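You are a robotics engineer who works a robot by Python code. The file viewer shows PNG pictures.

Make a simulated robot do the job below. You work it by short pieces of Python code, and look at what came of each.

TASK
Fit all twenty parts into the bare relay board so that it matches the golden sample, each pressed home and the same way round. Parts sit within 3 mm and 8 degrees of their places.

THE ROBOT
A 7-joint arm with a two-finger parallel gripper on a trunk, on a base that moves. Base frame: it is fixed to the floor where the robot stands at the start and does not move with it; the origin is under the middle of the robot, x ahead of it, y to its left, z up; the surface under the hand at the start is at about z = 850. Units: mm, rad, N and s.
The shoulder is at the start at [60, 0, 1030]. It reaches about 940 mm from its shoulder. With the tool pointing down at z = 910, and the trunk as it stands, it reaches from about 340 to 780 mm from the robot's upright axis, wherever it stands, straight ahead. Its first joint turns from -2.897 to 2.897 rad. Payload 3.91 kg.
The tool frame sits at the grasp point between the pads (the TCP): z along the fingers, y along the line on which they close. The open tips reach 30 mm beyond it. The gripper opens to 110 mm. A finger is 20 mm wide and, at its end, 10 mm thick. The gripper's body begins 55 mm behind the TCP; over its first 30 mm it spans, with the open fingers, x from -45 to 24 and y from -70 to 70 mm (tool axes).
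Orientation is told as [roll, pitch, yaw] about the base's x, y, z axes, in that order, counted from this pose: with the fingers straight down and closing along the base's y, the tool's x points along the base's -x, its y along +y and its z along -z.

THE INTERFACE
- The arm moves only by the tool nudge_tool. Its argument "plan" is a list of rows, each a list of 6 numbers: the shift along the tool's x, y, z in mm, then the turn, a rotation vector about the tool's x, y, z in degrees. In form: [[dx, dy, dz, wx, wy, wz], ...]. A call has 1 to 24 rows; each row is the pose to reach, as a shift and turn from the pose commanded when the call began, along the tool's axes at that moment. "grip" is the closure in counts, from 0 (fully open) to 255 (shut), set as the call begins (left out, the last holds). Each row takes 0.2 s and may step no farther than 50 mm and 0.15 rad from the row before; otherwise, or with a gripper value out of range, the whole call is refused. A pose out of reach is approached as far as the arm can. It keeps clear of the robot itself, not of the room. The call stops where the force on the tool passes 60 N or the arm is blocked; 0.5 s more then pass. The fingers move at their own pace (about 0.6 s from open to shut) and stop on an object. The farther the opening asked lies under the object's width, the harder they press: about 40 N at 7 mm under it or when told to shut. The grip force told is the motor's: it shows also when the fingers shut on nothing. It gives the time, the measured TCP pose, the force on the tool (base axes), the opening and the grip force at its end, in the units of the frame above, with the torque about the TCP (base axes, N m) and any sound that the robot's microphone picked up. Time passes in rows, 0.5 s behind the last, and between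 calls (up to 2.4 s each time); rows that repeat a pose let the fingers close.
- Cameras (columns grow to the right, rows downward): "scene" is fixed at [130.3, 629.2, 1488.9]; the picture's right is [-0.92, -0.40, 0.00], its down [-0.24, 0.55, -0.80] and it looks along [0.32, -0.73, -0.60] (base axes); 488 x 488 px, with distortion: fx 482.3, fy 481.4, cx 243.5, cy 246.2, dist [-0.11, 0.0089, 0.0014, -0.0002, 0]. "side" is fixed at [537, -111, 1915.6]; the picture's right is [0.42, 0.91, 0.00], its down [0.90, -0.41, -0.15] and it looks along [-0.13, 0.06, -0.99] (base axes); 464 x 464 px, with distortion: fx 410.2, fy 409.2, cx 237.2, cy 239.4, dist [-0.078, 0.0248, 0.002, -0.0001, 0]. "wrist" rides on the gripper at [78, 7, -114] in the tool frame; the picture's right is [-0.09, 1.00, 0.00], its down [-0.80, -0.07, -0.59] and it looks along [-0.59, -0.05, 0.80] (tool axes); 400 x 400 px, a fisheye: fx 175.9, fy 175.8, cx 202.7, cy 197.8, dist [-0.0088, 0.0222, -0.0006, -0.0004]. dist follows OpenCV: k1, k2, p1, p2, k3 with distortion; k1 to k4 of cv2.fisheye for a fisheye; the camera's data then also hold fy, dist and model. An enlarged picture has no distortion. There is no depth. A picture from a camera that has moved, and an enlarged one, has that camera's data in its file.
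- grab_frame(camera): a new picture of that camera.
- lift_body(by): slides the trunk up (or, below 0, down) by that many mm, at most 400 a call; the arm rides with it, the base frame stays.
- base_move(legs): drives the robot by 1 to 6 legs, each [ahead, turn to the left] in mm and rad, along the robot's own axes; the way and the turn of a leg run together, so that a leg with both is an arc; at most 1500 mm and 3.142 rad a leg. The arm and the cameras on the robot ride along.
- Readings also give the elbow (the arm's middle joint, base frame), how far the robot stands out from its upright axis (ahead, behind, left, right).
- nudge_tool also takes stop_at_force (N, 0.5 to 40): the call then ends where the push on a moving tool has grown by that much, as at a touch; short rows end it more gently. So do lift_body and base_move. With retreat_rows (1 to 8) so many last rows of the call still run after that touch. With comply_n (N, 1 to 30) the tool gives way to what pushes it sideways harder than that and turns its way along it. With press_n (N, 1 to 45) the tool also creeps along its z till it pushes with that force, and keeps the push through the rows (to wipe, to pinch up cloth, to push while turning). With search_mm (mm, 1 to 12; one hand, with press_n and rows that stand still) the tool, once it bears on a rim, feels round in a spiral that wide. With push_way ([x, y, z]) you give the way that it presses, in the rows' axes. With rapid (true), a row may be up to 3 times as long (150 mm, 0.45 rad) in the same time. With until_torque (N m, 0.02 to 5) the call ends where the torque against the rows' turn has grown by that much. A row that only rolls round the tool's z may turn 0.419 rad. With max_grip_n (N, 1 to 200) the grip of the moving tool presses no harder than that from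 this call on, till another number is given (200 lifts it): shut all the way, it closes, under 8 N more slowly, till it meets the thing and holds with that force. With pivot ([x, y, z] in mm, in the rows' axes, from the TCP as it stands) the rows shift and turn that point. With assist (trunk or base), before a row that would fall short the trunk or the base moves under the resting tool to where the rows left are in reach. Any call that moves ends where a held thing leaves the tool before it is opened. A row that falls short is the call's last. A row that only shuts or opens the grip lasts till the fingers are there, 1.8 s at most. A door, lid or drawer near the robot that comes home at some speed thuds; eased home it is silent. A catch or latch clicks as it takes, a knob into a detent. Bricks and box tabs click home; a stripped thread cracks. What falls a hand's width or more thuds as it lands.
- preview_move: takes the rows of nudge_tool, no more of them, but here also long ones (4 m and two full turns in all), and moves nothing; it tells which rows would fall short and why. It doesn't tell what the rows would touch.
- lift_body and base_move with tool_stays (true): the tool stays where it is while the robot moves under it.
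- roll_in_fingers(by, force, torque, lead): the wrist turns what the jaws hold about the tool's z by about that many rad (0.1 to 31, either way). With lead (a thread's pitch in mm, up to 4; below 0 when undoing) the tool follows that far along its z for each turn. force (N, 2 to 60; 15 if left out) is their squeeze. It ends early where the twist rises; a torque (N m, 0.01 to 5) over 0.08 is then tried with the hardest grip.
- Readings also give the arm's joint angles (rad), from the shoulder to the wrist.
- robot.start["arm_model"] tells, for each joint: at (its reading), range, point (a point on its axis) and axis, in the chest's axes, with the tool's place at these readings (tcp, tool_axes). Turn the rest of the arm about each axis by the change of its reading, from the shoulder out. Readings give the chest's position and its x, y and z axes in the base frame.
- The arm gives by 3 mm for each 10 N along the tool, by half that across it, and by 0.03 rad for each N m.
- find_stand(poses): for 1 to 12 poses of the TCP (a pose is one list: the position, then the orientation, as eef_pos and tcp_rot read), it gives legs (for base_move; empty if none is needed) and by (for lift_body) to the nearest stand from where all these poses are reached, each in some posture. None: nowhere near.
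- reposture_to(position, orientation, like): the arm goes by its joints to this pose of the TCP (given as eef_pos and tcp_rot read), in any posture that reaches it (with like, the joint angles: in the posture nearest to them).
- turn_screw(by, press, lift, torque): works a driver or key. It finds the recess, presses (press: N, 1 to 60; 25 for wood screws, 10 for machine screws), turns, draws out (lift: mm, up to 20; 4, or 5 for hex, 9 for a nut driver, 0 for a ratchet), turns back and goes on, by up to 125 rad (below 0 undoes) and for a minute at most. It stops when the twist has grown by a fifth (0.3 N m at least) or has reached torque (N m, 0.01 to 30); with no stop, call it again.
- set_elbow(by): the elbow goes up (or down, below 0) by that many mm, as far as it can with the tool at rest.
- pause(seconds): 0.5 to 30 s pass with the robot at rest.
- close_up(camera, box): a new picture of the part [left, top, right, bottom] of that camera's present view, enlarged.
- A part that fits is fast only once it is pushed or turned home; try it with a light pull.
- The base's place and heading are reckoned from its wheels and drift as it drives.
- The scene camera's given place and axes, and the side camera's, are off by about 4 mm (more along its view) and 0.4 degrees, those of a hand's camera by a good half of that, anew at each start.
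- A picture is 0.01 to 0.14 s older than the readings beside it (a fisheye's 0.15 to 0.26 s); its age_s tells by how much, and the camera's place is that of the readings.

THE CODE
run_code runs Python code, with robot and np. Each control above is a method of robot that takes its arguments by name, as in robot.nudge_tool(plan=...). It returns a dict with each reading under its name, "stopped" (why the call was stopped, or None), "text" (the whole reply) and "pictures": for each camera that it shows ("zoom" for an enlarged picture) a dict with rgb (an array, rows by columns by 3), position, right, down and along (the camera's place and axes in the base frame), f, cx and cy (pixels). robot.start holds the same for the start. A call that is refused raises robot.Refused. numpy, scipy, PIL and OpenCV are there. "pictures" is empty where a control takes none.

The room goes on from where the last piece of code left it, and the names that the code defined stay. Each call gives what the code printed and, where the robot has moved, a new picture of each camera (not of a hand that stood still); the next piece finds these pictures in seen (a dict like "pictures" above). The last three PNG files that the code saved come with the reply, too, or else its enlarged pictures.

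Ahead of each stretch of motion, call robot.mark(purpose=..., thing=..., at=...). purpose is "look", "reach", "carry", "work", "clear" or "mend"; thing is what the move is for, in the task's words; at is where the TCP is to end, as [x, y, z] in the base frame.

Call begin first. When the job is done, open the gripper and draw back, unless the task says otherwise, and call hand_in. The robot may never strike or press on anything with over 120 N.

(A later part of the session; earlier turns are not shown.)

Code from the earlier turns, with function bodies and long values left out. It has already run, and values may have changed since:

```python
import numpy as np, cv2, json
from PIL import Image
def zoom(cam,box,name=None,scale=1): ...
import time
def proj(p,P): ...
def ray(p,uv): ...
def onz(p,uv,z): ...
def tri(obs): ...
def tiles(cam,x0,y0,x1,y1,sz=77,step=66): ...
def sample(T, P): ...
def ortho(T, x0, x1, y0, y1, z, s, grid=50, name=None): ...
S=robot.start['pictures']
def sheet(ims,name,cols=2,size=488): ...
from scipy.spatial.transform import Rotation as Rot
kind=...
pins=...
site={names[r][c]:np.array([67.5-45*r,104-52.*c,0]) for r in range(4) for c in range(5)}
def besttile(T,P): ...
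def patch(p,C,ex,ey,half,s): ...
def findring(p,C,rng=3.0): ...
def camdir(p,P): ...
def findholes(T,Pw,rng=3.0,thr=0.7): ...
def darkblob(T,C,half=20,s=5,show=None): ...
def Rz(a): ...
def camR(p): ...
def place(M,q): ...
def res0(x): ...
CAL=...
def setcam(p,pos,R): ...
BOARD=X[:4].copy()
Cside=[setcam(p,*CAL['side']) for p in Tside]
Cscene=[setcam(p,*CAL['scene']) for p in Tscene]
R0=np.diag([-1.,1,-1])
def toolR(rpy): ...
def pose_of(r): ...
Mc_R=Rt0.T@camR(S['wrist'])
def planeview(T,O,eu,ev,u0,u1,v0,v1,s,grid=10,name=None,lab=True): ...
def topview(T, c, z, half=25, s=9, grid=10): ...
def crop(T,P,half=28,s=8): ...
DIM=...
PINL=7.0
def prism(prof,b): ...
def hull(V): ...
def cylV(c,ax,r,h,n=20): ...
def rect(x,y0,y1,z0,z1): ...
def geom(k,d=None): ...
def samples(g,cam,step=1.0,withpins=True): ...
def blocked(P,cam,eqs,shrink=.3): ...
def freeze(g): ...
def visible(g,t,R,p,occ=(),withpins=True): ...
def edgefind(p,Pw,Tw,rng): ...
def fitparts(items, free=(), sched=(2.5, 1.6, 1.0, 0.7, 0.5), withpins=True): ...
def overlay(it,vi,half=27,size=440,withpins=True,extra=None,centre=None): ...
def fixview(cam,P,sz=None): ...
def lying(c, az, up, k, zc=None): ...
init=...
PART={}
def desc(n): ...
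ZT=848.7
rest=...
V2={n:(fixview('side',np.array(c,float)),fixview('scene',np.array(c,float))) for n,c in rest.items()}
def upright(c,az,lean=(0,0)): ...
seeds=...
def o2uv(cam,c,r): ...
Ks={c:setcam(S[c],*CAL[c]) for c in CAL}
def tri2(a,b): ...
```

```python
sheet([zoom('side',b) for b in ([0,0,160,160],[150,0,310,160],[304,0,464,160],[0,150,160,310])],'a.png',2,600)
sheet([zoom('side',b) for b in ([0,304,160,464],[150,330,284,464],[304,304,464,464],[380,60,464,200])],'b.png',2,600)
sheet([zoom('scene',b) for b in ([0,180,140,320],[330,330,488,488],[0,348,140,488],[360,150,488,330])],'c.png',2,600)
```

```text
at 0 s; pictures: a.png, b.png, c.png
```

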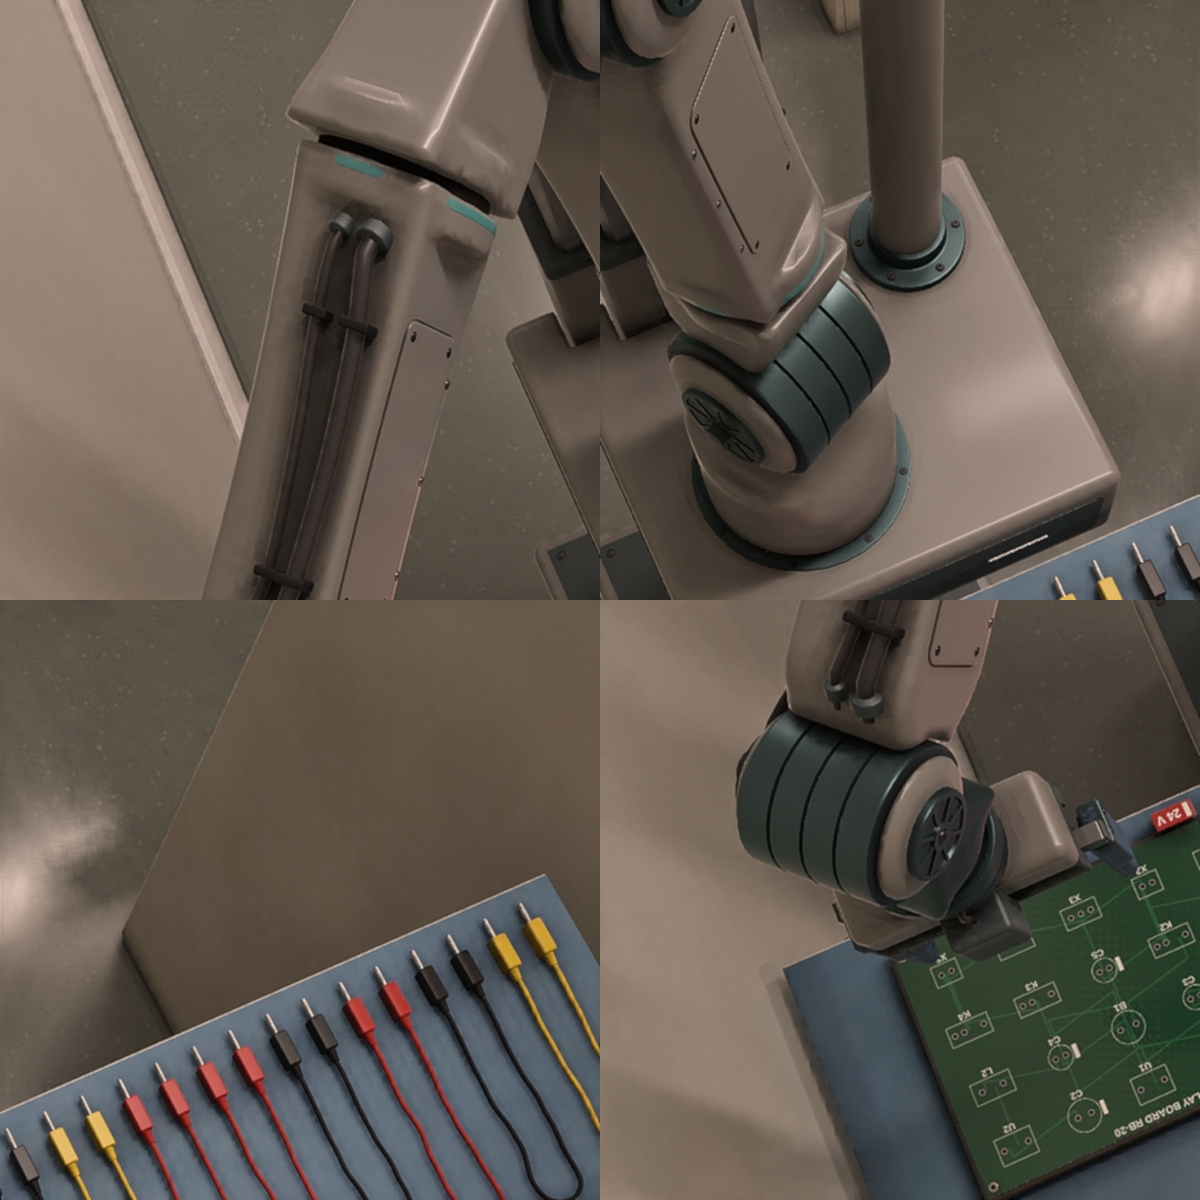

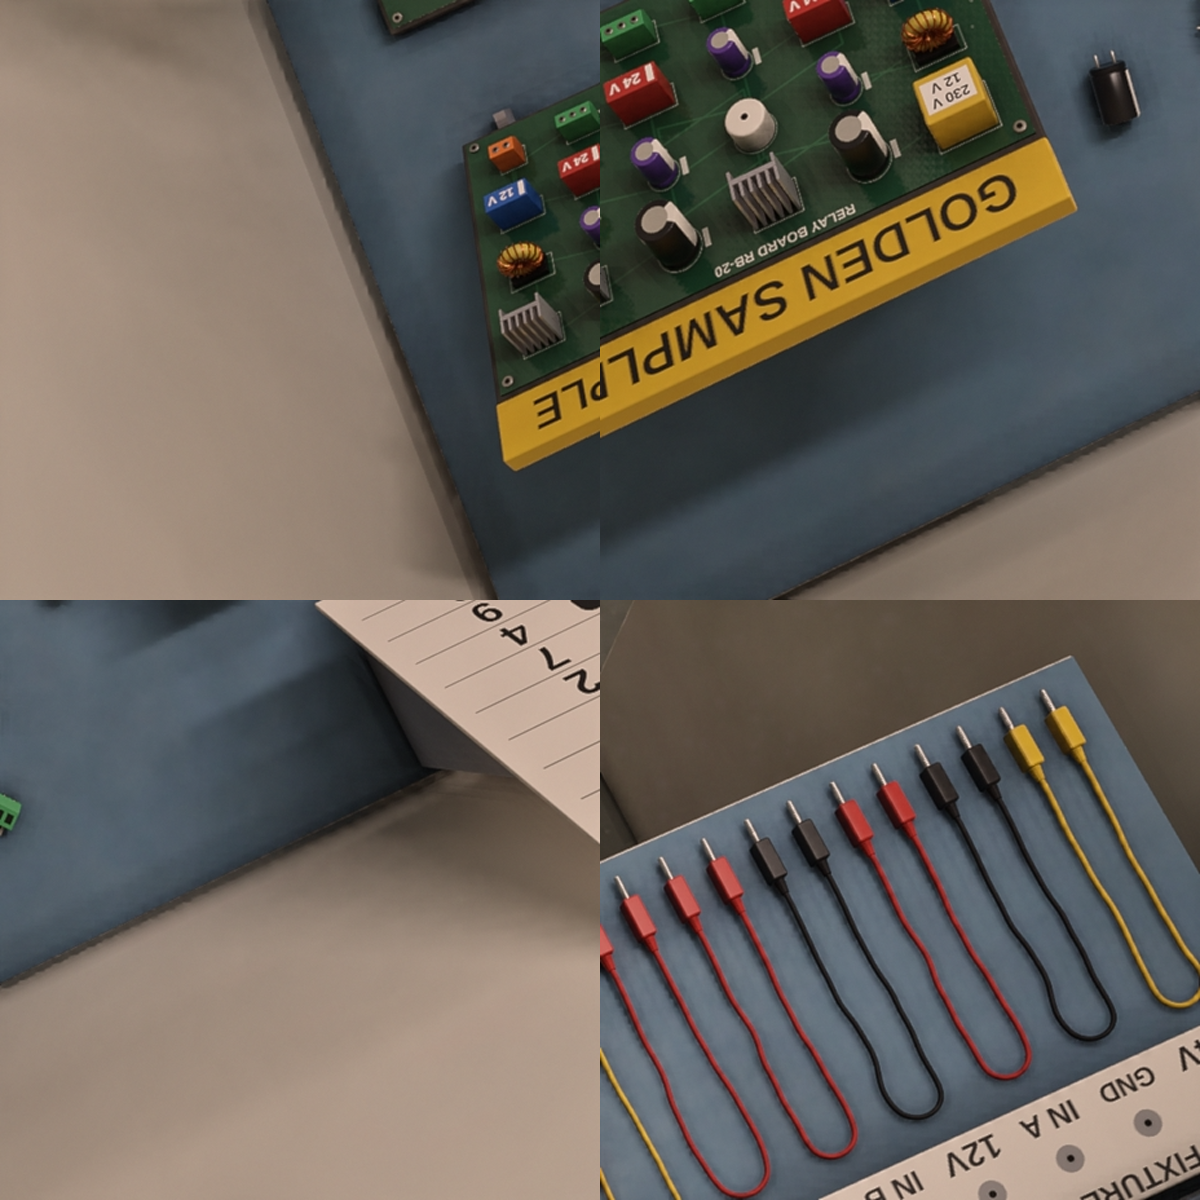

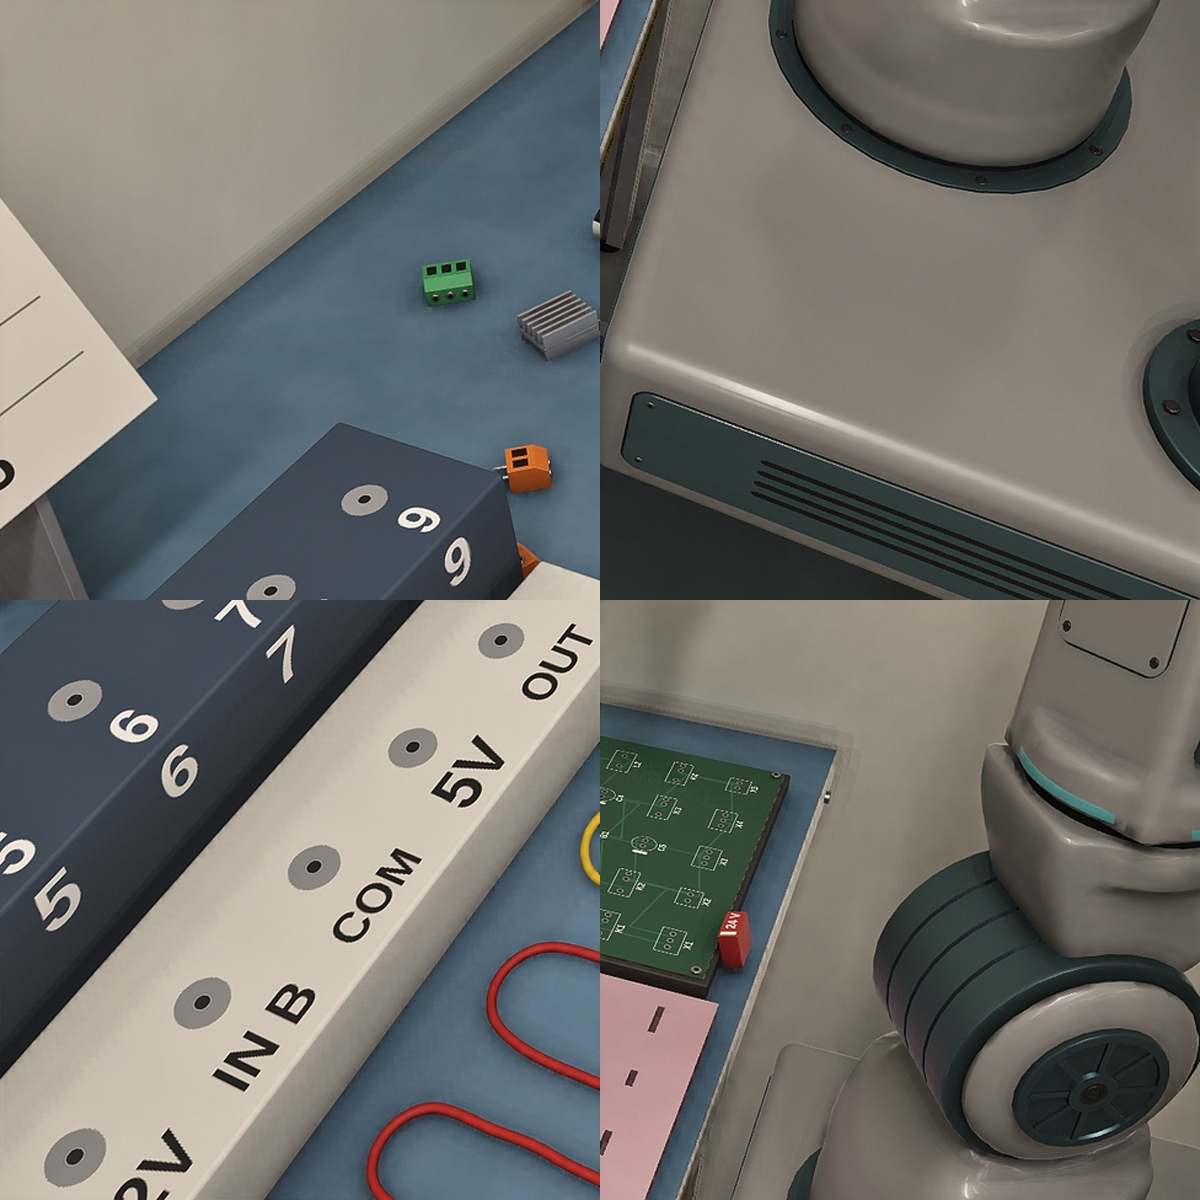

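```python
lib=r'''
AM=robot.start['arm_model'];Q0=np.array(AM['at']);QR=np.array(AM['range']);AP=np.array(AM['point']);AA=np.array(AM['axis']);AA/=np.linalg.norm(AA,axis=1)[:,None]
def rv2m(v):
    th=np.sqrt(v[0]*v[0]+v[1]*v[1]+v[2]*v[2])
    if th<1e-12: return np.eye(3)
    k=v/th;K=np.array([[0,-k[2],k[1]],[k[2],0,-k[0]],[-k[1],k[0],0]]);return np.eye(3)+np.sin(th)*K+(1-np.cos(th))*K@K
def m2rv(R): return cv2.Rodrigues(np.ascontiguousarray(R))[0].ravel()
def fk(q,ch,hd=0.):
    R=Rz(hd) if hd else np.eye(3);t=np.array(ch,float);P=np.zeros((7,3));A=np.zeros((7,3))
    for i in range(7):
        P[i]=R@AP[i]+t;A[i]=R@AA[i];Ri=rv2m(AA[i]*(q[i]-Q0[i]));t=t+R@(AP[i]-Ri@AP[i]);R=R@Ri
    return R@np.array(AM['tcp'])+t,R@np.array(AM['tool_axes']).T,P,A
QC=np.array([0,0.3,0,1.5,0,0,0]);QW=np.array([.3,.3,.6,.1,.4,.3,.15])
def ik(p,R,q,ch,hd=0.,it=60,null=0.0):
    q=np.array(q,float)
    for k in range(it):
        t,Rq,P,A=fk(q,ch,hd);e=np.r_[(p-t)/300,m2rv(R@Rq.T)];n=np.linalg.norm(e)
        if n<1e-3 and (not null or k>=it//3): break
        J=np.vstack([np.cross(A,t-P).T/300,A.T]);u=(2*q-QR.sum(1))/(QR[:,1]-QR[:,0])
        w=np.ones(7)
        for _ in range(2):
            Jw=J*w;dq=w*(Jw.T@np.linalg.solve(Jw@Jw.T+(1e-4+.02*n*n)*np.eye(6),e))
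            w=np.where((abs(u)>.995)&(dq*u>0),0.01,1.)
        if null and k<it//3:
            g=-(QW*(q-QC)*.3+u**7*1.5);dq+=null*(g-J.T@np.linalg.solve(J@J.T+1e-5*np.eye(6),J@g))
        m=abs(dq).max();q=np.clip(q+dq*min(1,.35/max(m,1e-9)),QR[:,0],QR[:,1])
    t,Rq,P,A=fk(q,ch,hd)
    return q,np.linalg.norm(np.r_[(p-t),300*m2rv(R@Rq.T)])
def qmargin(q): return np.minimum(q-QR[:,0],QR[:,1]-q)
def boxpts(lo,hi,st):
    ax=[np.linspace(l,h,max(2,int(np.ceil((h-l)/st))+1)) for l,h in zip(lo,hi)];G=np.array(np.meshgrid(*ax,indexing='ij')).reshape(3,-1).T
    return G[((abs(G-lo)<1e-6)|(abs(G-hi)<1e-6)).any(1)]
_F=np.vstack([boxpts([-10,0,0],[10,10,30],3.4),boxpts([-10,0,-40],[10,15,0],5),boxpts([-12,0,-55],[12,17,-38],8)])
_B=np.vstack([boxpts([-24,-70,-100],[24,70,-55],7),boxpts([-45,-18,-98],[-24,18,-55],7)])
_SP=np.array([[0,0,-118,40],[0,0,-155,46],[0,0,-205,52],[82,7,-119,19],[50,7,-122,8],[60,7,-144,6]],float)
def handpts(gap):
    f=_F+[0,gap/2,0];return np.vstack([f,f*[1,-1,1]])
def obox(lo,hi,R=None,t=None):
    lo=np.array(lo,float);hi=np.array(hi,float);R=np.eye(3) if R is None else R;t=np.zeros(3) if t is None else t
    return ('b',R@((lo+hi)/2)+t,R,(hi-lo)/2)
def partshape(k,t,R,pin=True):
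    d=DIM[k];z0=-PINL if pin else 0;o=[]
    if k[0] in 'CB': o.append(('c',t+R@[0,0,d['h']/2],R,np.array([d['r'],d['r'],d['h']/2])))
    elif k=='L':
        o.append(obox([-7,-11.8,0],[7,11.8,4.6],R,t));o.append(('c',t+R@[0,0,d['zc']],R[:,[1,2,0]],np.array([13.3,13.3,6.])))
    else: o.append(obox([-d['a']/2,-d['b']/2,0],[d['a']/2,d['b']/2,d['h']],R,t))
    if pin:
        pp=np.array(pins[k]);o.append(obox([*(pp.min(0)-1),z0],[*(pp.max(0)+1),0],R,t))
    return o
def sdf(sh,P):
    Q=(P-sh[1])@sh[2]
    if sh[0]=='b': d=abs(Q)-sh[3]
    else: d=np.c_[np.hypot(Q[:,0],Q[:,1])-sh[3][0],abs(Q[:,2])-sh[3][2]]
    return np.linalg.norm(np.maximum(d,0),axis=1)+np.minimum(d.max(1),0)
Rg=rv2m(np.array([0,-np.radians(40),0]));tg=np.array([590.1,-277,944.6])
def siteP(n): return place(site[n][None],BOARD)[0]
def siteR(): return Rz(BOARD[3])
def fixedenv():
    E={'table':[obox([203,-520,800],[860,720,ZT])],'wallB':[obox([855,-900,0],[1200,900,2500])],'wallR':[obox([-900,-900,0],[1200,-518,2500])],'wallL':[obox([-900,720,0],[1200,1000,2500])],
    'board':[obox([-99.5,-138,-17],[96.5,138,0],siteR(),BOARD[:3])],'foam':[obox([215,-149.5,840],[503,86,860.6])],
    'white':[obox([471,158,840],[556,720,888]),obox([502,137,840],[526,158,853])],'dark':[obox([566,158.5,840],[651,720,933.5]),obox([597,137,840],[621,158,853])],
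    'chart':[obox([0,0,-8],[260,500,0],rv2m(np.array([0,-np.radians(55),0])),np.array([691,206,972.])),obox([695,262,840],[860,275,975])],
    'gold':[obox([-99.5,-138,-17],[133,138,0.5],Rg,tg)],'goldparts':[s for n in site for s in partshape(kind[n],tg+Rg@site[n],Rg,False)],
    'wedge':[s for y in(-171.5,-392) for s in(obox([504,y,840],[687,y+10,874]),obox([-99,y+277,-60],[90,y+287,-10],Rg,tg),obox([600,y,840],[687,y+10,930]),obox([650,y,840],[687,y+10,975]))]+[obox([581,-162,840],[605,-139,853])],
    'leads':[obox([222,y-2.5,840],[450,y+2.5,ZT+4]) for y in(139,176,204,241,269,306,334,371)]+[obox([218,y-8,840],[275,y+8,ZT+14]) for y in(141,174,206,239,271,304,336,369)]}
    return E
FIX=fixedenv();DONE={}
def envnow(skip=(),done=None,loose=None):
    E=dict(FIX)
    for n,it in PART.items():
        if n not in skip and (n in loose if loose is not None else not it.get('gone')): E[n]=partshape(it['k'],it['t'],it['R'])
    for s in (DONE if done is None else done):
        if s not in skip: E[s]=partshape(kind[s],siteP(s),siteR(),False)
    for s in skip: E.pop(s,None)
    return E
def mind(E,P,rad=0.,cut=60.):
    c=(P.min(0)+P.max(0))/2;r=np.linalg.norm(P-c,axis=1).max()+np.max(rad);best=(cut,None)
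    for n,L in E.items():
        for sh in L:
            if sdf(sh,c[None])[0]-r>best[0]: continue
            d=(sdf(sh,P)-rad).min()
            if d<best[0]: best=(float(d),n)
    return best
def heldpts(k):
    d=DIM[k]
    if k[0] in'CB': P=np.vstack([cylV(np.array([0,0,z]),[0,0,1],d['r'],d['h']/2,12) for z in(0,d['h']/2)])
    else: P=boxpts([-d['a']/2,-(13 if k=='L' else d['b']/2),0],[d['a']/2,(13 if k=='L' else d['b']/2),29 if k=='L' else d['h']],6)
    return np.vstack([P,[[x,y,-PINL] for x,y in pins[k]]])
def clear(p,R,gap,E,held=None):
    f=mind(E,handpts(gap)@R.T+p);b=min(mind(E,_B@R.T+p),mind(E,_SP[:,:3]@R.T+p,_SP[:,3]),key=lambda a:a[0])
    if held is None: return f,b
    k,tt,Rr=held;return f,b,mind(E,(heldpts(k)@Rr.T+tt)@R.T+p)
def armclear(q,ch,hd,E):
    t,R,P,A=fk(q,ch,hd);pts=[P[3]*s+P[1]*(1-s) for s in(.4,.6,.8,1)]+[P[4]*s+P[5]*(1-s) for s in(0,.25,.5,.75,1)]
    return mind(E,np.array(pts),np.array([62,62,62,68,48,48,52,55,58.]),cut=150.)
def grasp(psi,tau,cfg,u0,n0,y0=0.):
    # tool pose in the part's frame
    psi=np.radians(psi);tau=np.radians(tau);n=np.array([np.cos(psi),np.sin(psi),0]);u=np.array([0,0,1.])
    z=-(np.cos(tau)*u+np.sin(tau)*n);x=(np.cos(tau)*n-np.sin(tau)*u)*(1 if cfg=='F' else -1);y=np.cross(z,x)
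    return u0*u+n0*n+y0*y-30*z,np.array([x,y,z]).T
def comp(t,R,g): return t+R@g[0],R@g[1]
def inv(g): return -g[1].T@g[0],g[1].T
def width(k): return 2*DIM[k]['r'] if k[0] in 'CB' else 26.6 if k=='L' else DIM[k]['b']
def ikbest(p,R,ch,hd=0.,n=10,E=None):
    rs=np.random.RandomState(0);out=[];w=p-205*R[:,2]-ch;a=-(np.arctan2(w[1],w[0]-60)-hd)
    for i in range(n):
        q=np.array([a,.2,0,1.6,0,1.,0])+rs.randn(7)*[.4,.2,.6,.2,1.2,.5,1.6]*(i>0);q,e=ik(p,R,np.clip(q,QR[:,0],QR[:,1]),ch,hd,60,.5)
        if e<1 and (E is None or armclear(q,ch,hd,E)[0]>10): out.append((qmargin(q).min(),q))
    return sorted(out,key=lambda a:-a[0])
'''
open('lib2.py','w').write(lib);exec(lib)
CH=np.array(robot.start['chest position'])
print(fk(robot.start['joint angles'],CH)[:2])
E0=envnow()
t=time.time()
for s,psi,tau,cfg in (('X1',180,42,'F'),('X3',180,42,'F'),('X5',180,42,'F'),('L1',180,42,'F'),('U1',0,42,'T'),('U2',0,42,'T'),('K1',0,42,'F'),('K4',0,42,'F'),('K4',0,42,'T'),('C3',-90,42,'F'),('C4',124,42,'F'),('C5',33,42,'F'),('K2',180,0,'F')):
    p,R=comp(siteP(s),siteR(),grasp(psi,tau,cfg,10,3));c=clear(p,R,35,FIX);o=[]
    for dx,dz in((0,0),(0,130),(-120,0),(-120,130)):
        r=ikbest(p,R,CH+[dx,0,dz],n=5,E=FIX);o.append(round(r[0][0],2) if r else None)
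    print(s,psi,cfg,[(round(a,1),b) for a,b in c],o)
print(time.time()-t)
```

```text
(array([ 296.788, -286.695, 1119.924]), array([[-1.   , -0.   , -0.001],
       [-0.   ,  1.   ,  0.   ],
       [ 0.001,  0.   , -1.   ]]))
X1 180 F [(3.3, 'board'), (60.0, None)] [None, None, None, None]
X3 180 F [(3.3, 'board'), (60.0, None)] [np.float64(0.06), np.float64(0.12), np.float64(0.17), np.float64(0.22)]
X5 180 F [(3.3, 'board'), (45.1, 'wallR')] [np.float64(0.38), np.float64(0.43), np.float64(0.47), np.float64(0.52)]
L1 180 F [(3.3, 'board'), (57.1, 'board')] [None, None, np.float64(0.1), np.float64(0.16)]
U1 0 T [(3.3, 'board'), (23.6, 'goldparts')] [np.float64(0.58), np.float64(0.77), np.float64(0.26), np.float64(0.4)]
U2 0 T [(3.3, 'board'), (23.6, 'goldparts')] [np.float64(0.49), np.float64(0.66), None, None]
K1 0 F [(3.3, 'board'), (40.5, 'goldparts')] [np.float64(0.53), np.float64(0.57), np.float64(0.54), np.float64(0.6)]
K4 0 F [(3.3, 'board'), (42.1, 'goldparts')] [np.float64(0.74), np.float64(0.84), np.float64(0.43), np.float64(0.57)]
K4 0 T [(3.3, 'board'), (43.1, 'board')] [np.float64(0.69), np.float64(0.88), np.float64(0.42), np.float64(0.57)]
C3 -90 F [(3.3, 'board'), (46.9, 'board')] [np.float64(0.66), np.float64(0.72), np.float64(0.72), np.float64(0.77)]
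C4 124 F [(3.3, 'board'), (46.9, 'board')] [np.float64(0.04), np.float64(0.1), np.float64(0.32), np.float64(0.37)]
C5 33 F [(3.3, 'board'), (50.5, 'board')] [np.float64(0.48), np.float64(0.52), np.float64(0.87), np.float64(0.89)]
K2 180 F [(10.0, 'board'), (60.0, None)] [np.float64(0.22), np.float64(0.2), np.float64(0.51), np.float64(0.5)]
4.5601887702941895
at 0 s; pictures: none, as the robot has not moved
```

```python
for q4 in(.035,.2,.4,.8,1.2,1.6,2,2.3,2.56):
    q=Q0.copy();q[3]=q4;P=fk(q,CH)[2];print(q4,np.linalg.norm(P[5]-P[1]).round(0),end='; ')
print()
def upang(n): return np.degrees(np.arctan2(PART[n]['R'][2,1],PART[n]['R'][2,0]))
def fc(c): return ' '.join(f"{a:.1f}:{b}" for a,b in c)
for n,it in PART.items():
    k=it['k'];el=np.degrees(np.arcsin(it['R'][2,2]))
    if el>45: continue
    psi=upang(n) if k[0]=='C' else (0 if abs(upang(n))<90 else 180)
    a=(DIM[k]['r'] if k[0]=='C' else DIM[k]['a']/2)
    for tau,cfg in((42,'F'),(52,'F'),(48,'T'),(55,'T')):
        n0=2.5-a+10*np.cos(np.radians(tau))
        p,R=comp(it['t'],it['R'],grasp(psi,tau,cfg,11,n0));c=clear(p,R,width(k)+7,envnow([n]));o=[]
        for dx,dz in((0,0),(0,130),(-100,0),(-100,130),(-200,0),(-200,130)):
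            r=ikbest(p,R,CH+[dx,0,dz],n=5,E=FIX) if c[1][0]>0 else None;o.append(round(float(r[0][0]),2) if r else None)
        print(n,round(psi),tau,cfg,fc(c),o)
```

```text
0.035 731.0; 0.2 734.0; 0.4 730.0; 0.8 702.0; 1.2 645.0; 1.6 563.0; 2 459.0; 2.3 368.0; 2.56 283.0; 
KB_a 0 42 F -8.7:gold -48.8:gold [None, None, None, None, None, None]
KB_a 0 52 F -8.7:gold -32.0:goldparts [None, None, None, None, None, None]
KB_a 0 48 T -8.7:gold -32.6:goldparts [None, None, None, None, None, None]
KB_a 0 55 T -8.6:gold -28.0:goldparts [None, None, None, None, None, None]
KB_b 0 42 F -5.3:gold -3.7:gold [None, None, None, None, None, None]
KB_b 0 52 F -3.7:gold -3.9:goldparts [None, None, None, None, None, None]
KB_b 0 48 T -4.6:gold -3.8:gold [None, None, None, None, None, None]
KB_b 0 55 T -4.2:gold -5.1:gold [None, None, None, None, None, None]
U_a 0 42 F 2.2:table 21.4:foam [0.18, 0.27, 0.5, 0.58, 0.87, 0.87]
U_a 0 52 F 2.3:table 35.2:gold [0.27, 0.33, 0.6, 0.65, 0.99, 0.99]
U_a 0 48 T 2.3:table 33.9:gold [0.23, 0.3, 0.56, 0.62, 0.94, 1.0]
U_a 0 55 T 2.3:table 35.9:gold [0.3, 0.35, 0.64, 0.68, 1.03, 1.0]
X3_a 180 42 F 2.0:table 31.5:table [1.05, 0.89, 0.92, 0.67, None, None]
X3_a 180 52 F 2.0:table 43.5:U_b [1.11, 0.94, 0.82, 0.68, None, None]
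X3_a 180 48 T 2.0:table 30.4:dark [1.09, 0.84, 0.88, 0.66, None, None]
X3_a 180 55 T 2.0:table 36.4:dark [1.14, 0.9, 0.78, 0.66, None, None]
X2_a 180 42 F 2.1:table 31.6:table [0.44, 0.52, 0.8, 0.84, 1.09, 0.85]
X2_a 180 52 F 2.1:table 46.3:table [0.51, 0.57, 0.88, 0.94, 1.08, 0.85]
X2_a 180 48 T 2.1:table 31.4:foam [0.48, 0.55, 0.85, 0.9, 1.06, 0.8]
X2_a 180 55 T 2.1:table 43.3:dark [0.54, 0.59, 0.91, 0.96, 1.06, 0.83]
CB_a -180 42 F 2.5:table -47.4:wallB [None, None, None, None, None, None]
CB_a -180 52 F 2.4:table -18.5:wallB [None, None, None, None, None, None]
CB_a -180 48 T 2.4:table -30.6:wallB [None, None, None, None, None, None]
CB_a -180 55 T 2.4:table -8.8:wallB [None, None, None, None, None, None]
CS_c 33 42 F -2.5:gold -21.4:gold [None, None, None, None, None, None]
CS_c 33 52 F -2.8:gold -15.5:gold [None, None, None, None, None, None]
CS_c 33 48 T -2.7:gold -21.5:gold [None, None, None, None, None, None]
CS_c 33 55 T -2.7:gold -11.5:gold [None, None, None, None, None, None]
L_a 0 42 F 0.3:leads 2.4:CB_b [0.6, 0.78, 0.39, 0.56, 0.09, 0.21]
L_a 0 52 F 0.1:leads 17.5:CB_b [0.59, 0.65, 0.58, 0.78, 0.33, 0.49]
L_a 0 48 T 0.3:leads 3.8:white [0.53, 0.54, 0.36, 0.43, 0.16, 0.22]
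L_a 0 55 T -0.1:leads 22.1:white [0.54, 0.59, 0.41, 0.55, 0.29, 0.36]
L_b 0 42 F -5.1:CS_a 19.1:X3_b [None, 0.04, 0.14, 0.25, 0.41, 0.5]
L_b 0 52 F -5.0:CS_a 28.2:X3_b [None, 0.06, 0.21, 0.28, 0.49, 0.56]
L_b 0 48 T -5.0:CS_a 18.9:leads [None, 0.05, 0.18, 0.26, 0.45, 0.53]
L_b 0 55 T -4.9:CS_a 31.6:X3_b [None, 0.07, 0.23, 0.3, 0.52, 0.58]
U_b 0 42 F 1.9:table 10.3:chart [0.44, 0.53, None, None, None, None]
U_b 0 52 F 1.9:table 38.7:chart [0.58, 0.73, None, None, None, None]
U_b 0 48 T 1.9:table 26.2:chart [0.56, 0.67, None, None, None, None]
U_b 0 55 T 1.9:table 49.0:chart [0.66, 0.75, None, None, None, None]
CS_a 124 42 F 0.4:L_b 9.9:white [0.51, 0.59, 0.8, 0.88, 0.73, 0.86]
CS_a 124 52 F 2.3:table 21.7:white [0.45, 0.5, 0.74, 0.79, 0.83, 0.96]
CS_a 124 48 T 2.3:L_b 17.2:white [0.47, 0.54, 0.77, 0.83, 0.89, 0.85]
CS_a 124 55 T 2.3:table 24.9:white [0.43, 0.48, 0.73, 0.77, 0.95, 0.91]
CS_b -85 42 F -1.7:leads 22.7:L_a [None, 0.0, 0.16, 0.25, 0.47, 0.54]
CS_b -85 52 F -1.5:leads 37.0:L_a [None, 0.04, 0.25, 0.3, 0.56, 0.61]
CS_b -85 48 T -1.3:leads 24.6:B [None, 0.02, 0.21, 0.28, 0.52, 0.58]
CS_b -85 55 T -1.7:leads 42.9:B [0.0, 0.06, 0.28, 0.33, 0.59, 0.64]
KR_a 0 42 F 1.1:leads 9.5:white [0.64, 0.7, 0.74, 0.91, 0.48, 0.6]
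KR_a 0 52 F 0.8:leads 21.8:white [0.6, 0.64, 0.84, 1.0, 0.59, 0.75]
KR_a 0 48 T 0.9:leads 18.2:white [0.61, 0.66, 0.85, 0.94, 0.57, 0.72]
KR_a 0 55 T 0.7:leads 25.2:white [0.59, 0.62, 0.91, 0.97, 0.65, 0.81]
X3_b 180 42 F -2.4:KR_a 2.2:white [0.27, 0.42, 0.04, 0.15, None, None]
X3_b 180 52 F -2.1:KR_a 16.9:white [0.45, 0.63, 0.24, 0.39, None, None]
X3_b 180 48 T -2.3:KR_a -17.3:white [None, None, None, None, None, None]
X3_b 180 55 T -1.9:KR_a -5.3:white [None, None, None, None, None, None]
at 0 s; pictures: none, as the robot has not moved
```

```python
def boxeq(sh):
    _,c,R,h=sh;return np.vstack([np.c_[s*R.T,-s*(R.T@c)-h] for s in(1,-1)])
def handocc(p,R,gap):
    L=[obox([-24,-70,-100],[24,70,-55],R,p),obox([-36,-36,-170],[36,36,-100],R,p)]
    for s in(1,-1):
        for th,z0,z1 in((10,0,30),(15,-55,0)):
            y=sorted([s*gap/2,s*(gap/2+th)]);L.append(obox([-10,y[0],z0],[10,y[1],z1],R,p))
    return [boxeq(s) for s in L]
BL=np.array([[x,y,862.] for x in range(545,735,15) for y in range(-182,-470,-15) if not(x<690 and -397<y<-377)])
EO=[boxeq(s) for n in('gold','wedge') for s in FIX[n]]
Mt=np.array([78,7,-114.]);MR=Mc_R.copy()
def seesBL(p,R,gap=40,P=BL):
    c=p+R@Mt;d=(P-c)@(R@MR);ang=np.degrees(np.arccos(d[:,2]/np.linalg.norm(d,axis=1)))
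    return (ang<60)&~blocked(P,c,EO+handocc(p,R,gap),0)
def toolpose(az,tilt,roll):
    # hand lies towards azimuth az from the TCP, leaning by tilt; roll: azimuth of the camera side when upright
    a=np.radians(az);return rv2m(np.radians(tilt)*np.array([-np.sin(a),np.cos(a),0]))@Rz(np.radians(roll-180))@R0
rs=np.random.RandomState(1);cand=[];E0=envnow();t=time.time()
for i in range(40000):
    p=np.array([rs.uniform(690,830),rs.uniform(-320,-40),rs.uniform(890,1100)]);az=rs.uniform(0,270);ti=rs.uniform(0,75);ro=rs.uniform(-180,180);R=toolpose(az,ti,ro)
    w=p-205*R[:,2]
    if np.linalg.norm(w-[60,0,1130])>715 or (p+R@Mt)[0]>820: continue
    v=seesBL(p,R).mean()
    if v<.5: continue
    c=clear(p,R,40,E0)
    if min(c[0][0],c[1][0])<15: continue
    cand.append((v,p,az,ti,ro,c))
cand.sort(key=lambda a:-a[0]);print(len(cand),time.time()-t)
for v,p,az,ti,ro,c in cand[:22]:
    o=[ikbest(p,toolpose(az,ti,ro),CH+[0,0,dz],n=5,E=FIX) for dz in(0,130)]
    print(round(v,2),p.round(),round(az),round(ti),round(ro),fc(c),[round(float(r[0][0]),2) if r else None for r in o])
```

```text
146 48.25326895713806
0.76 [ 752. -247. 1046.] 97 37 40 24.3:gold 24.2:wallB [0.66, 0.81]
0.7 [ 747. -298. 1069.] 100 54 21 32.2:gold 20.6:gold [0.72, 0.84]
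0.68 [ 717. -294. 1083.] 91 65 11 17.9:gold 15.3:gold [0.62, 0.71]
0.68 [ 742. -260. 1091.] 90 62 47 40.1:gold 32.6:gold [0.74, 0.7]
0.67 [749. -90. 972.] 93 32 -34 45.4:gold 26.4:wallB [0.67, 0.81]
0.66 [ 733. -234. 1074.] 84 49 61 18.4:gold 40.8:wallB [0.6, 0.82]
0.66 [ 746. -109. 1002.] 181 4 -26 18.4:gold 22.4:gold [0.37, 0.69]
0.66 [ 728.  -73. 1016.] 70 9 -10 34.7:gold 22.6:wallB [0.18, 0.56]
0.66 [ 725. -116.  910.] 82 41 -35 16.6:wedge 18.6:gold [0.67, 0.78]
0.65 [ 750.  -96. 1017.] 82 40 -43 24.1:gold 18.6:wallB [0.39, 0.61]
0.64 [ 783. -154.  908.] 109 56 -70 33.4:wallB 15.8:wallB [0.97, 0.73]
0.64 [ 742. -251. 1046.] 96 42 21 20.0:gold 16.1:gold [0.59, 0.74]
0.64 [ 754. -125.  916.] 98 43 -41 27.0:table 18.0:gold [0.9, 0.82]
0.63 [ 774. -114. 1032.] 189 10 -29 47.1:gold 15.4:wallB [0.36, 0.72]
0.62 [ 773. -102. 1018.] 132 17 -32 44.3:gold 22.9:wallB [0.59, 0.81]
0.62 [ 703. -101.  969.] 83 32 -26 18.0:gold 24.7:gold [0.59, 0.72]
0.62 [ 731.  -87. 1039.] 80 38 -17 20.7:gold 15.5:wallB [0.28, 0.46]
0.61 [ 747. -284. 1088.] 102 56 45 42.2:gold 35.4:gold [0.92, 0.88]
0.61 [ 772. -249. 1073.] 118 64 52 46.3:wallB 17.4:gold [1.05, 1.1]
0.61 [ 746. -309. 1072.] 103 60 43 31.7:gold 16.1:gold [0.89, 0.97]
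0.61 [ 767. -190. 1053.] 104 50 65 37.9:gold 22.7:gold [0.9, 0.88]
0.61 [ 783. -160. 1039.] 133 17 -48 37.2:wallB 15.1:wallB [0.53, 0.75]
at 0 s; pictures: none, as the robot has not moved
```

```python
lib=r'''
def to6(p,R,yaw0=None):
    h=-R[:,2];ax=np.cross([0,0,1.],h);s=np.linalg.norm(ax);tv=ax/max(s,1e-12)*np.arctan2(s,h[2])
    Y=rv2m(tv).T@R@R0.T;yaw=np.arctan2(Y[1,0],Y[0,0])
    if yaw0 is not None: yaw+=2*np.pi*np.round((yaw0-yaw)/(2*np.pi))
    return np.r_[p+25*R[:,2],tv[:2],yaw]
def from6(w):
    R=rv2m(np.array([w[3],w[4],0]))@rv2m(np.array([0,0,w[5]]))@R0;return w[:3]-25*R[:,2],R
def dense(W,rad=70.):
    W=[np.array(w,float) for w in W];sc=np.array([1,1,1,300,300,300.]);out=[W[0]];cur=W[0]
    def line(a,b):
        n=max(1,int(np.linalg.norm((b-a)*sc)/3));return [a+(b-a)*t for t in np.arange(1,n+1)/n]
    for i in range(1,len(W)-1):
        r=rad[i-1] if np.ndim(rad) else rad
        a=W[i-1]-W[i];b=W[i+1]-W[i];la=max(np.linalg.norm(a*sc),1e-6);lb=max(np.linalg.norm(b*sc),1e-6)
        A=W[i]+a*min(r/la,.5 if i>1 else .6);B=W[i]+b*min(r/lb,.5 if i<len(W)-2 else .6)
        out+=line(cur,A);out+=[(1-t)**2*A+2*t*(1-t)*W[i]+t*t*B for t in np.arange(1,25)/24];cur=B
    return out+line(cur,W[-1])
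def rows_of(W,rad=70.,v=46.,w=.14,v0=.35,v1=.15,acc=.33):
    D=dense(W,rad);PR=[from6(d) for d in D]
    ds=np.array([max(np.linalg.norm(b[0]-a[0])/v,np.linalg.norm(m2rv(a[1].T@b[1]))/w,1e-7) for a,b in zip(PR,PR[1:])]);s=np.r_[0,np.cumsum(ds)]
    sp=np.minimum(1,np.minimum(np.sqrt((v0*.6)**2+2*acc*s),np.sqrt((v1*.6)**2+2*acc*(s[-1]-s))))
    tt=np.r_[0,np.cumsum(ds/((sp[1:]+sp[:-1])/2))];n=max(1,int(np.ceil(tt[-1])));D=np.array(D)
    return [from6(np.array([np.interp(t,tt,D[:,j]) for j in range(6)])) for t in np.arange(1,n+1)/n*tt[-1]]
ST={};LOG=[]
def take(r):
    ST['r']=r;ST['meas']=pose_of(r);ST['q']=np.array(r['joint angles']);ST['ch']=np.array(r['chest position']);ST['hd']=r['robot x, y, heading'][2];ST['gap']=r['finger_gap']
def simulate(rows,gap,E,held=None,q=None,ch=None,null=.12,sub=1,skip0=0):
    q=ST['q'] if q is None else q;ch=ST['ch'] if ch is None else ch;o=dict(err=0,mar=9,jm=0,dq=0,f=(99,None,0),b=(99,None,0),h=(99,None,0),a=(999,None,0));Q=[]
    for i,(p,R) in enumerate(rows):
        q2,e=ik(p,R,q,ch,ST['hd'],24,null);o['dq']=max(o['dq'],abs(q2-q).max());q=q2;Q.append(q);o['err']=max(o['err'],e);m=qmargin(q)
        if m.min()<o['mar']: o['mar']=m.min();o['jm']=(int(m.argmin())+1,i)
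        if E is not None and i>=skip0:
            c=clear(p,R,gap,E,held)
            for key,cc in zip('fbh',c):
                if cc[0]<o[key][0]: o[key]=(cc[0],cc[1],i)
            cc=armclear(q,ch,ST['hd'],E)
            if cc[0]<o['a'][0]: o['a']=(cc[0],cc[1],i)
    o['q']=q;o['Q']=Q;o['n']=len(rows);return o
def so(o): return f"n={o['n']} err={o['err']:.1f} mar={o['mar']:.2f}{o['jm']} dq={o['dq']:.2f} "+' '.join(f"{k}={o[k][0]:.1f}:{o[k][1]}@{o[k][2]}" for k in 'fbha' if o[k][1])+f" q={o['q'].round(2)}"
def relrows(rows,base=None):
    p,R=base or ST['cmd'];return [[round(float(v),3) for v in np.r_[R.T@(a-p),np.degrees(m2rv(R.T@B))]] for a,B in rows]
def counts(gap): return int(np.clip(round(255*(1-gap/110.)),0,255))
def go(rows,gap=None,quiet=False,**kw):
    nc=int(np.ceil(len(rows)/24));per=int(np.ceil(len(rows)/nc))
    for i in range(0,len(rows),per):
        rr=rows[i:i+per];a=dict(kw)
        if gap is not None and i==0: a['grip']=counts(gap)
        r=robot.nudge_tool(plan=relrows(rr),**a);take(r);ST['cmd']=rr[-1];p,R=ST['meas'];LOG.append(dict(cmd=rr[-1],r={k:v for k,v in r.items() if k!='pictures'}))
        if not quiet or r['stopped']:
            print(f"t={r['clock']} pos={p} d={(p-rr[-1][0]).round(1)} dr={np.degrees(m2rv(R@rr[-1][1].T)).round(2)} F={r['force']} gap={r['finger_gap']} gf={r['grasp_force']} q={ST['q'].round(2)} ch={ST['ch'][2]}",r['stopped'] or '',{k:v for k,v in r.items() if k not in robot.start})
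        if r['stopped']: ST['cmd']=ST['meas'];break
    return r
def preview(rows): 
    if len(rows)>24: rows=[rows[int(round(i))] for i in np.linspace(1,len(rows)-1,24)]
    return robot.preview_move(plan=relrows(rows))['text']
def mark(purpose,thing,p): robot.mark(purpose=purpose,thing=thing,at=[round(float(v),1) for v in p])
'''
open('lib3.py','w').write(lib);exec(lib)
take(robot.start);ST['cmd']=(np.array([297.,-286.3,1120.2]),R0.copy())
from scipy.optimize import minimize
best=None;rs=np.random.RandomState(0);x=np.array([749,-90,972,93,32,-34.])
def scoreL(x):
    p=x[:3];R=toolpose(*x[3:]);c=clear(p,R,40,E0);w=np.linalg.norm(p-205*R[:,2]-[60,0,1030])
    return seesBL(p,R).mean()-.03*max(0,25-min(c[0][0],c[1][0]))-.01*max(0,w-700)
b=scoreL(x)
for i in range(1500):
    y=x+rs.randn(6)*[8,12,12,8,5,8]*rs.rand();s=scoreL(y)
    if s>=b: x,b=y,s
print(x,b);p=x[:3];R=toolpose(*x[3:]);print(fc(clear(p,R,40,E0)),p+R@Mt)
v=seesBL(p,R)
for xx in range(725,544,-15): print(xx,''.join('#' if not ((BL[:,0]==xx)&(BL[:,1]==yy)).any() else '.' if v[(BL[:,0]==xx)&(BL[:,1]==yy)][0] else 'x' for yy in range(-182,-470,-15)))
LOOK=(p,R)
```

```text
[762.763 -98.894 985.125 105.733  21.1   -41.51 ] 0.736
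40.1:gold 25.1:gold [ 804.144 -111.852 1116.459]
725 ....................
710 ....................
695 ....................
680 ..............#x....
665 x.............#xxx..
650 x.............#xxxxx
635 xx............#xxxxx
620 xx............#xxxxx
605 xxx...........#xxxxx
590 xxx...........#xxxxx
575 xxx...........#xxxxx
560 xxx...........#xxxxx
545 xxxx..........#xxxxx
at 0 s; pictures: none, as the robot has not moved
```

```python
LOOK=(np.array([760,-98,985.]),toolpose(105,21,-41))
w0=to6(*ST['cmd']);w2=to6(*LOOK,yaw0=2.4);w1=w0+(w2-w0)*.85;w1[:3]=[690,-70,1065]
rows=rows_of([w0,w1,w2],150);o=simulate(rows,60,E0);print(so(o));print(preview(rows))
```

```text
n=20 err=0.0 mar=0.62(4, 0) dq=0.13 f=19.7:gold@17 b=24.9:gold@19 a=66.0:wallB@19 q=[ 0.08  0.96  0.09  0.85 -0.45  1.26 -2.33]
every row is in reach
at 0 s; pictures: scene, wrist, side
```

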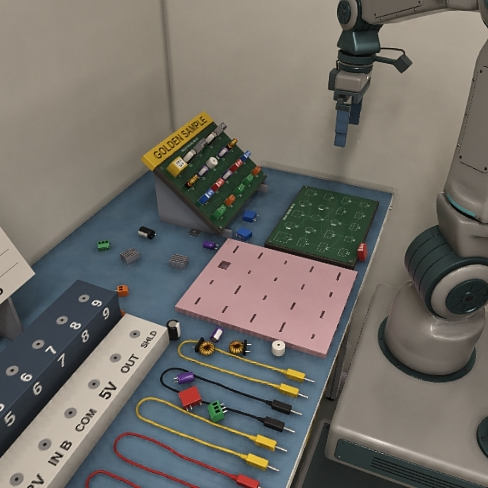

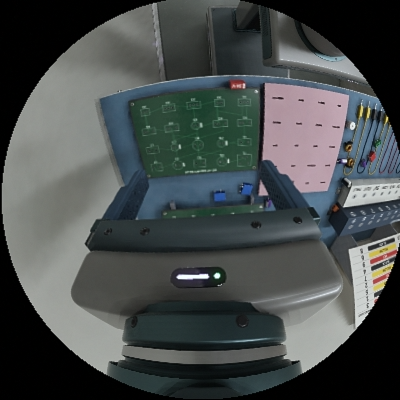

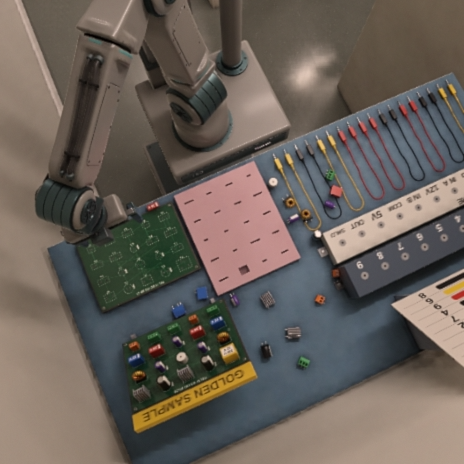

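```python
w1[:3]=[705,-55,1080]
rows=rows_of([w0,w1,w2],150);o=simulate(rows,60,E0);print(so(o))
mark('look','the two missing parts, behind the golden sample',LOOK[0])
r=go(rows,gap=40)
print(r['text'])
a=zoom('wrist',[110,70,290,230],'a.png',2.2)
```

```text
n=20 err=0.0 mar=0.62(4, 0) dq=0.13 f=26.1:gold@17 b=24.9:gold@19 a=66.0:wallB@19 q=[ 0.07  0.96  0.09  0.85 -0.45  1.26 -2.33]
t=4.5 pos=[760.5 -96.7 982.7] d=[ 0.5  1.3 -2.3] dr=[ 0.08 -0.02 -0.16] F=[0.6, 0.8, 0.0] gap=39.9 gf=0.0 q=[-0.17  1.   -0.54  0.85  0.11  1.23 -2.56] ch=1029.7  {"joints allow a turn about the tool's z of": [5.934, -0.524]}
clock: 4.5
eef_pos: [760.5, -96.7, 982.7]
tcp_rot: [0.21, 0.301, 2.455]
force: [0.6, 0.8, 0.0]
wrist_torque: [-0.01, -0.03, 0.0]
finger_gap: 39.9
grasp_force: 0.0
joint angles: [-0.171, 1.002, -0.539, 0.846, 0.113, 1.225, -2.564]
elbow: [391.7, 37.2, 1206.6]
joints allow a turn about the tool's z of: [5.934, -0.524]
trunk travel left (down, up): [-475.0, 135.0]
robot x, y, heading: [-1.4, -0.9, 0.0]
stands out: [825.0, 250.0, 258.0, 258.0]
chest position: [0.2, -0.8, 1029.7]
chest axes: [[1.0, -0.0001, 0.0], [0.0001, 1.0, -0.0001], [0.0, 0.0001, 1.0]]
at 4 s; pictures: scene, wrist, side, a.png
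```

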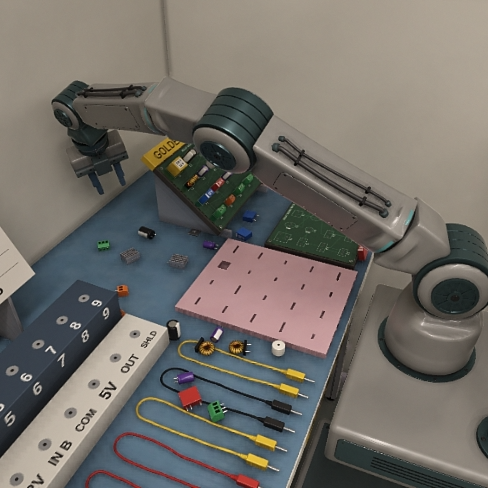

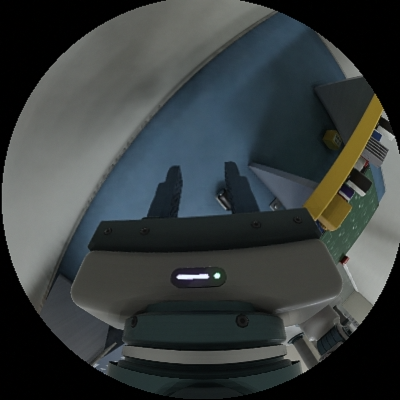

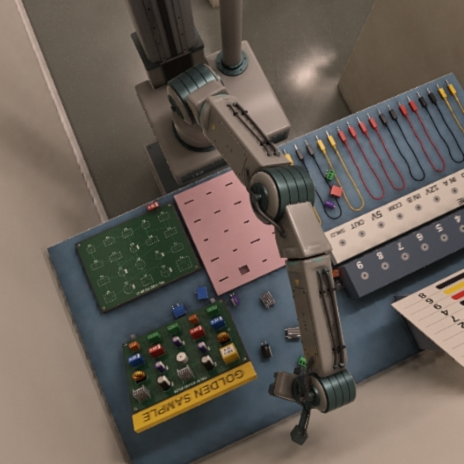

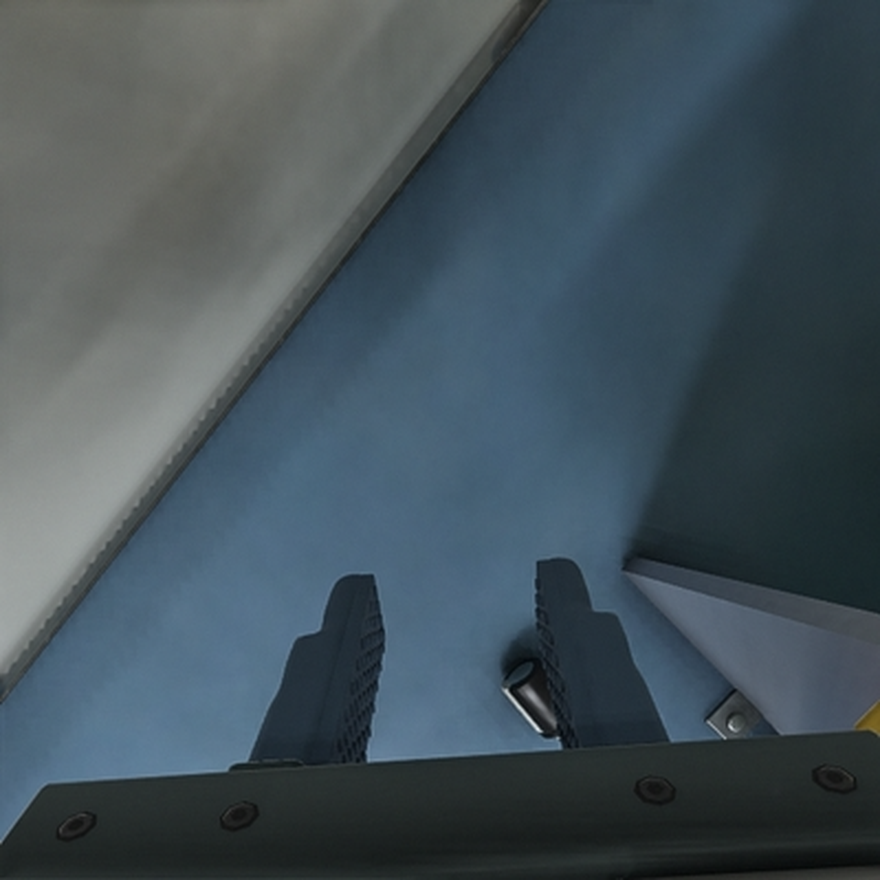

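```python
def bright(p,g=2.2):
    im=p['rgb'] if isinstance(p,dict) else p
    return (255*(im/255.)**(1/g)).astype(np.uint8)
W1=seen['wrist']
Tl=[zoom('wrist',b) for b in ([310,118,354,162],[262,140,328,206],[290,70,356,136],[300,150,366,216],[235,100,301,166])]
for p in Tl: print(p['f'],p['cx'],p['cy'])
sheet([bright(p,1.7) for p in Tl[:4]],'a.png',2,560)
pm,Rm=ST['meas'];print(Rm.T@(W1['position']-pm),np.degrees(m2rv(MR.T@Rm.T@camR(W1))))
im=ortho(Tl,500,760,-440,-130,ZT,3,20);Image.fromarray(bright(im,1.6)).save('b.png')
```

```text
713.9 -507.4 524.0
725.2 -254.9 330.6
406.3 -231.1 544.8
536.8 -332.6 267.4
766.2 -143.9 541.6
[  78.353    7.31  -114.998] [ 0.125 -0.175  0.131]
at 4 s; pictures: a.png, b.png
```

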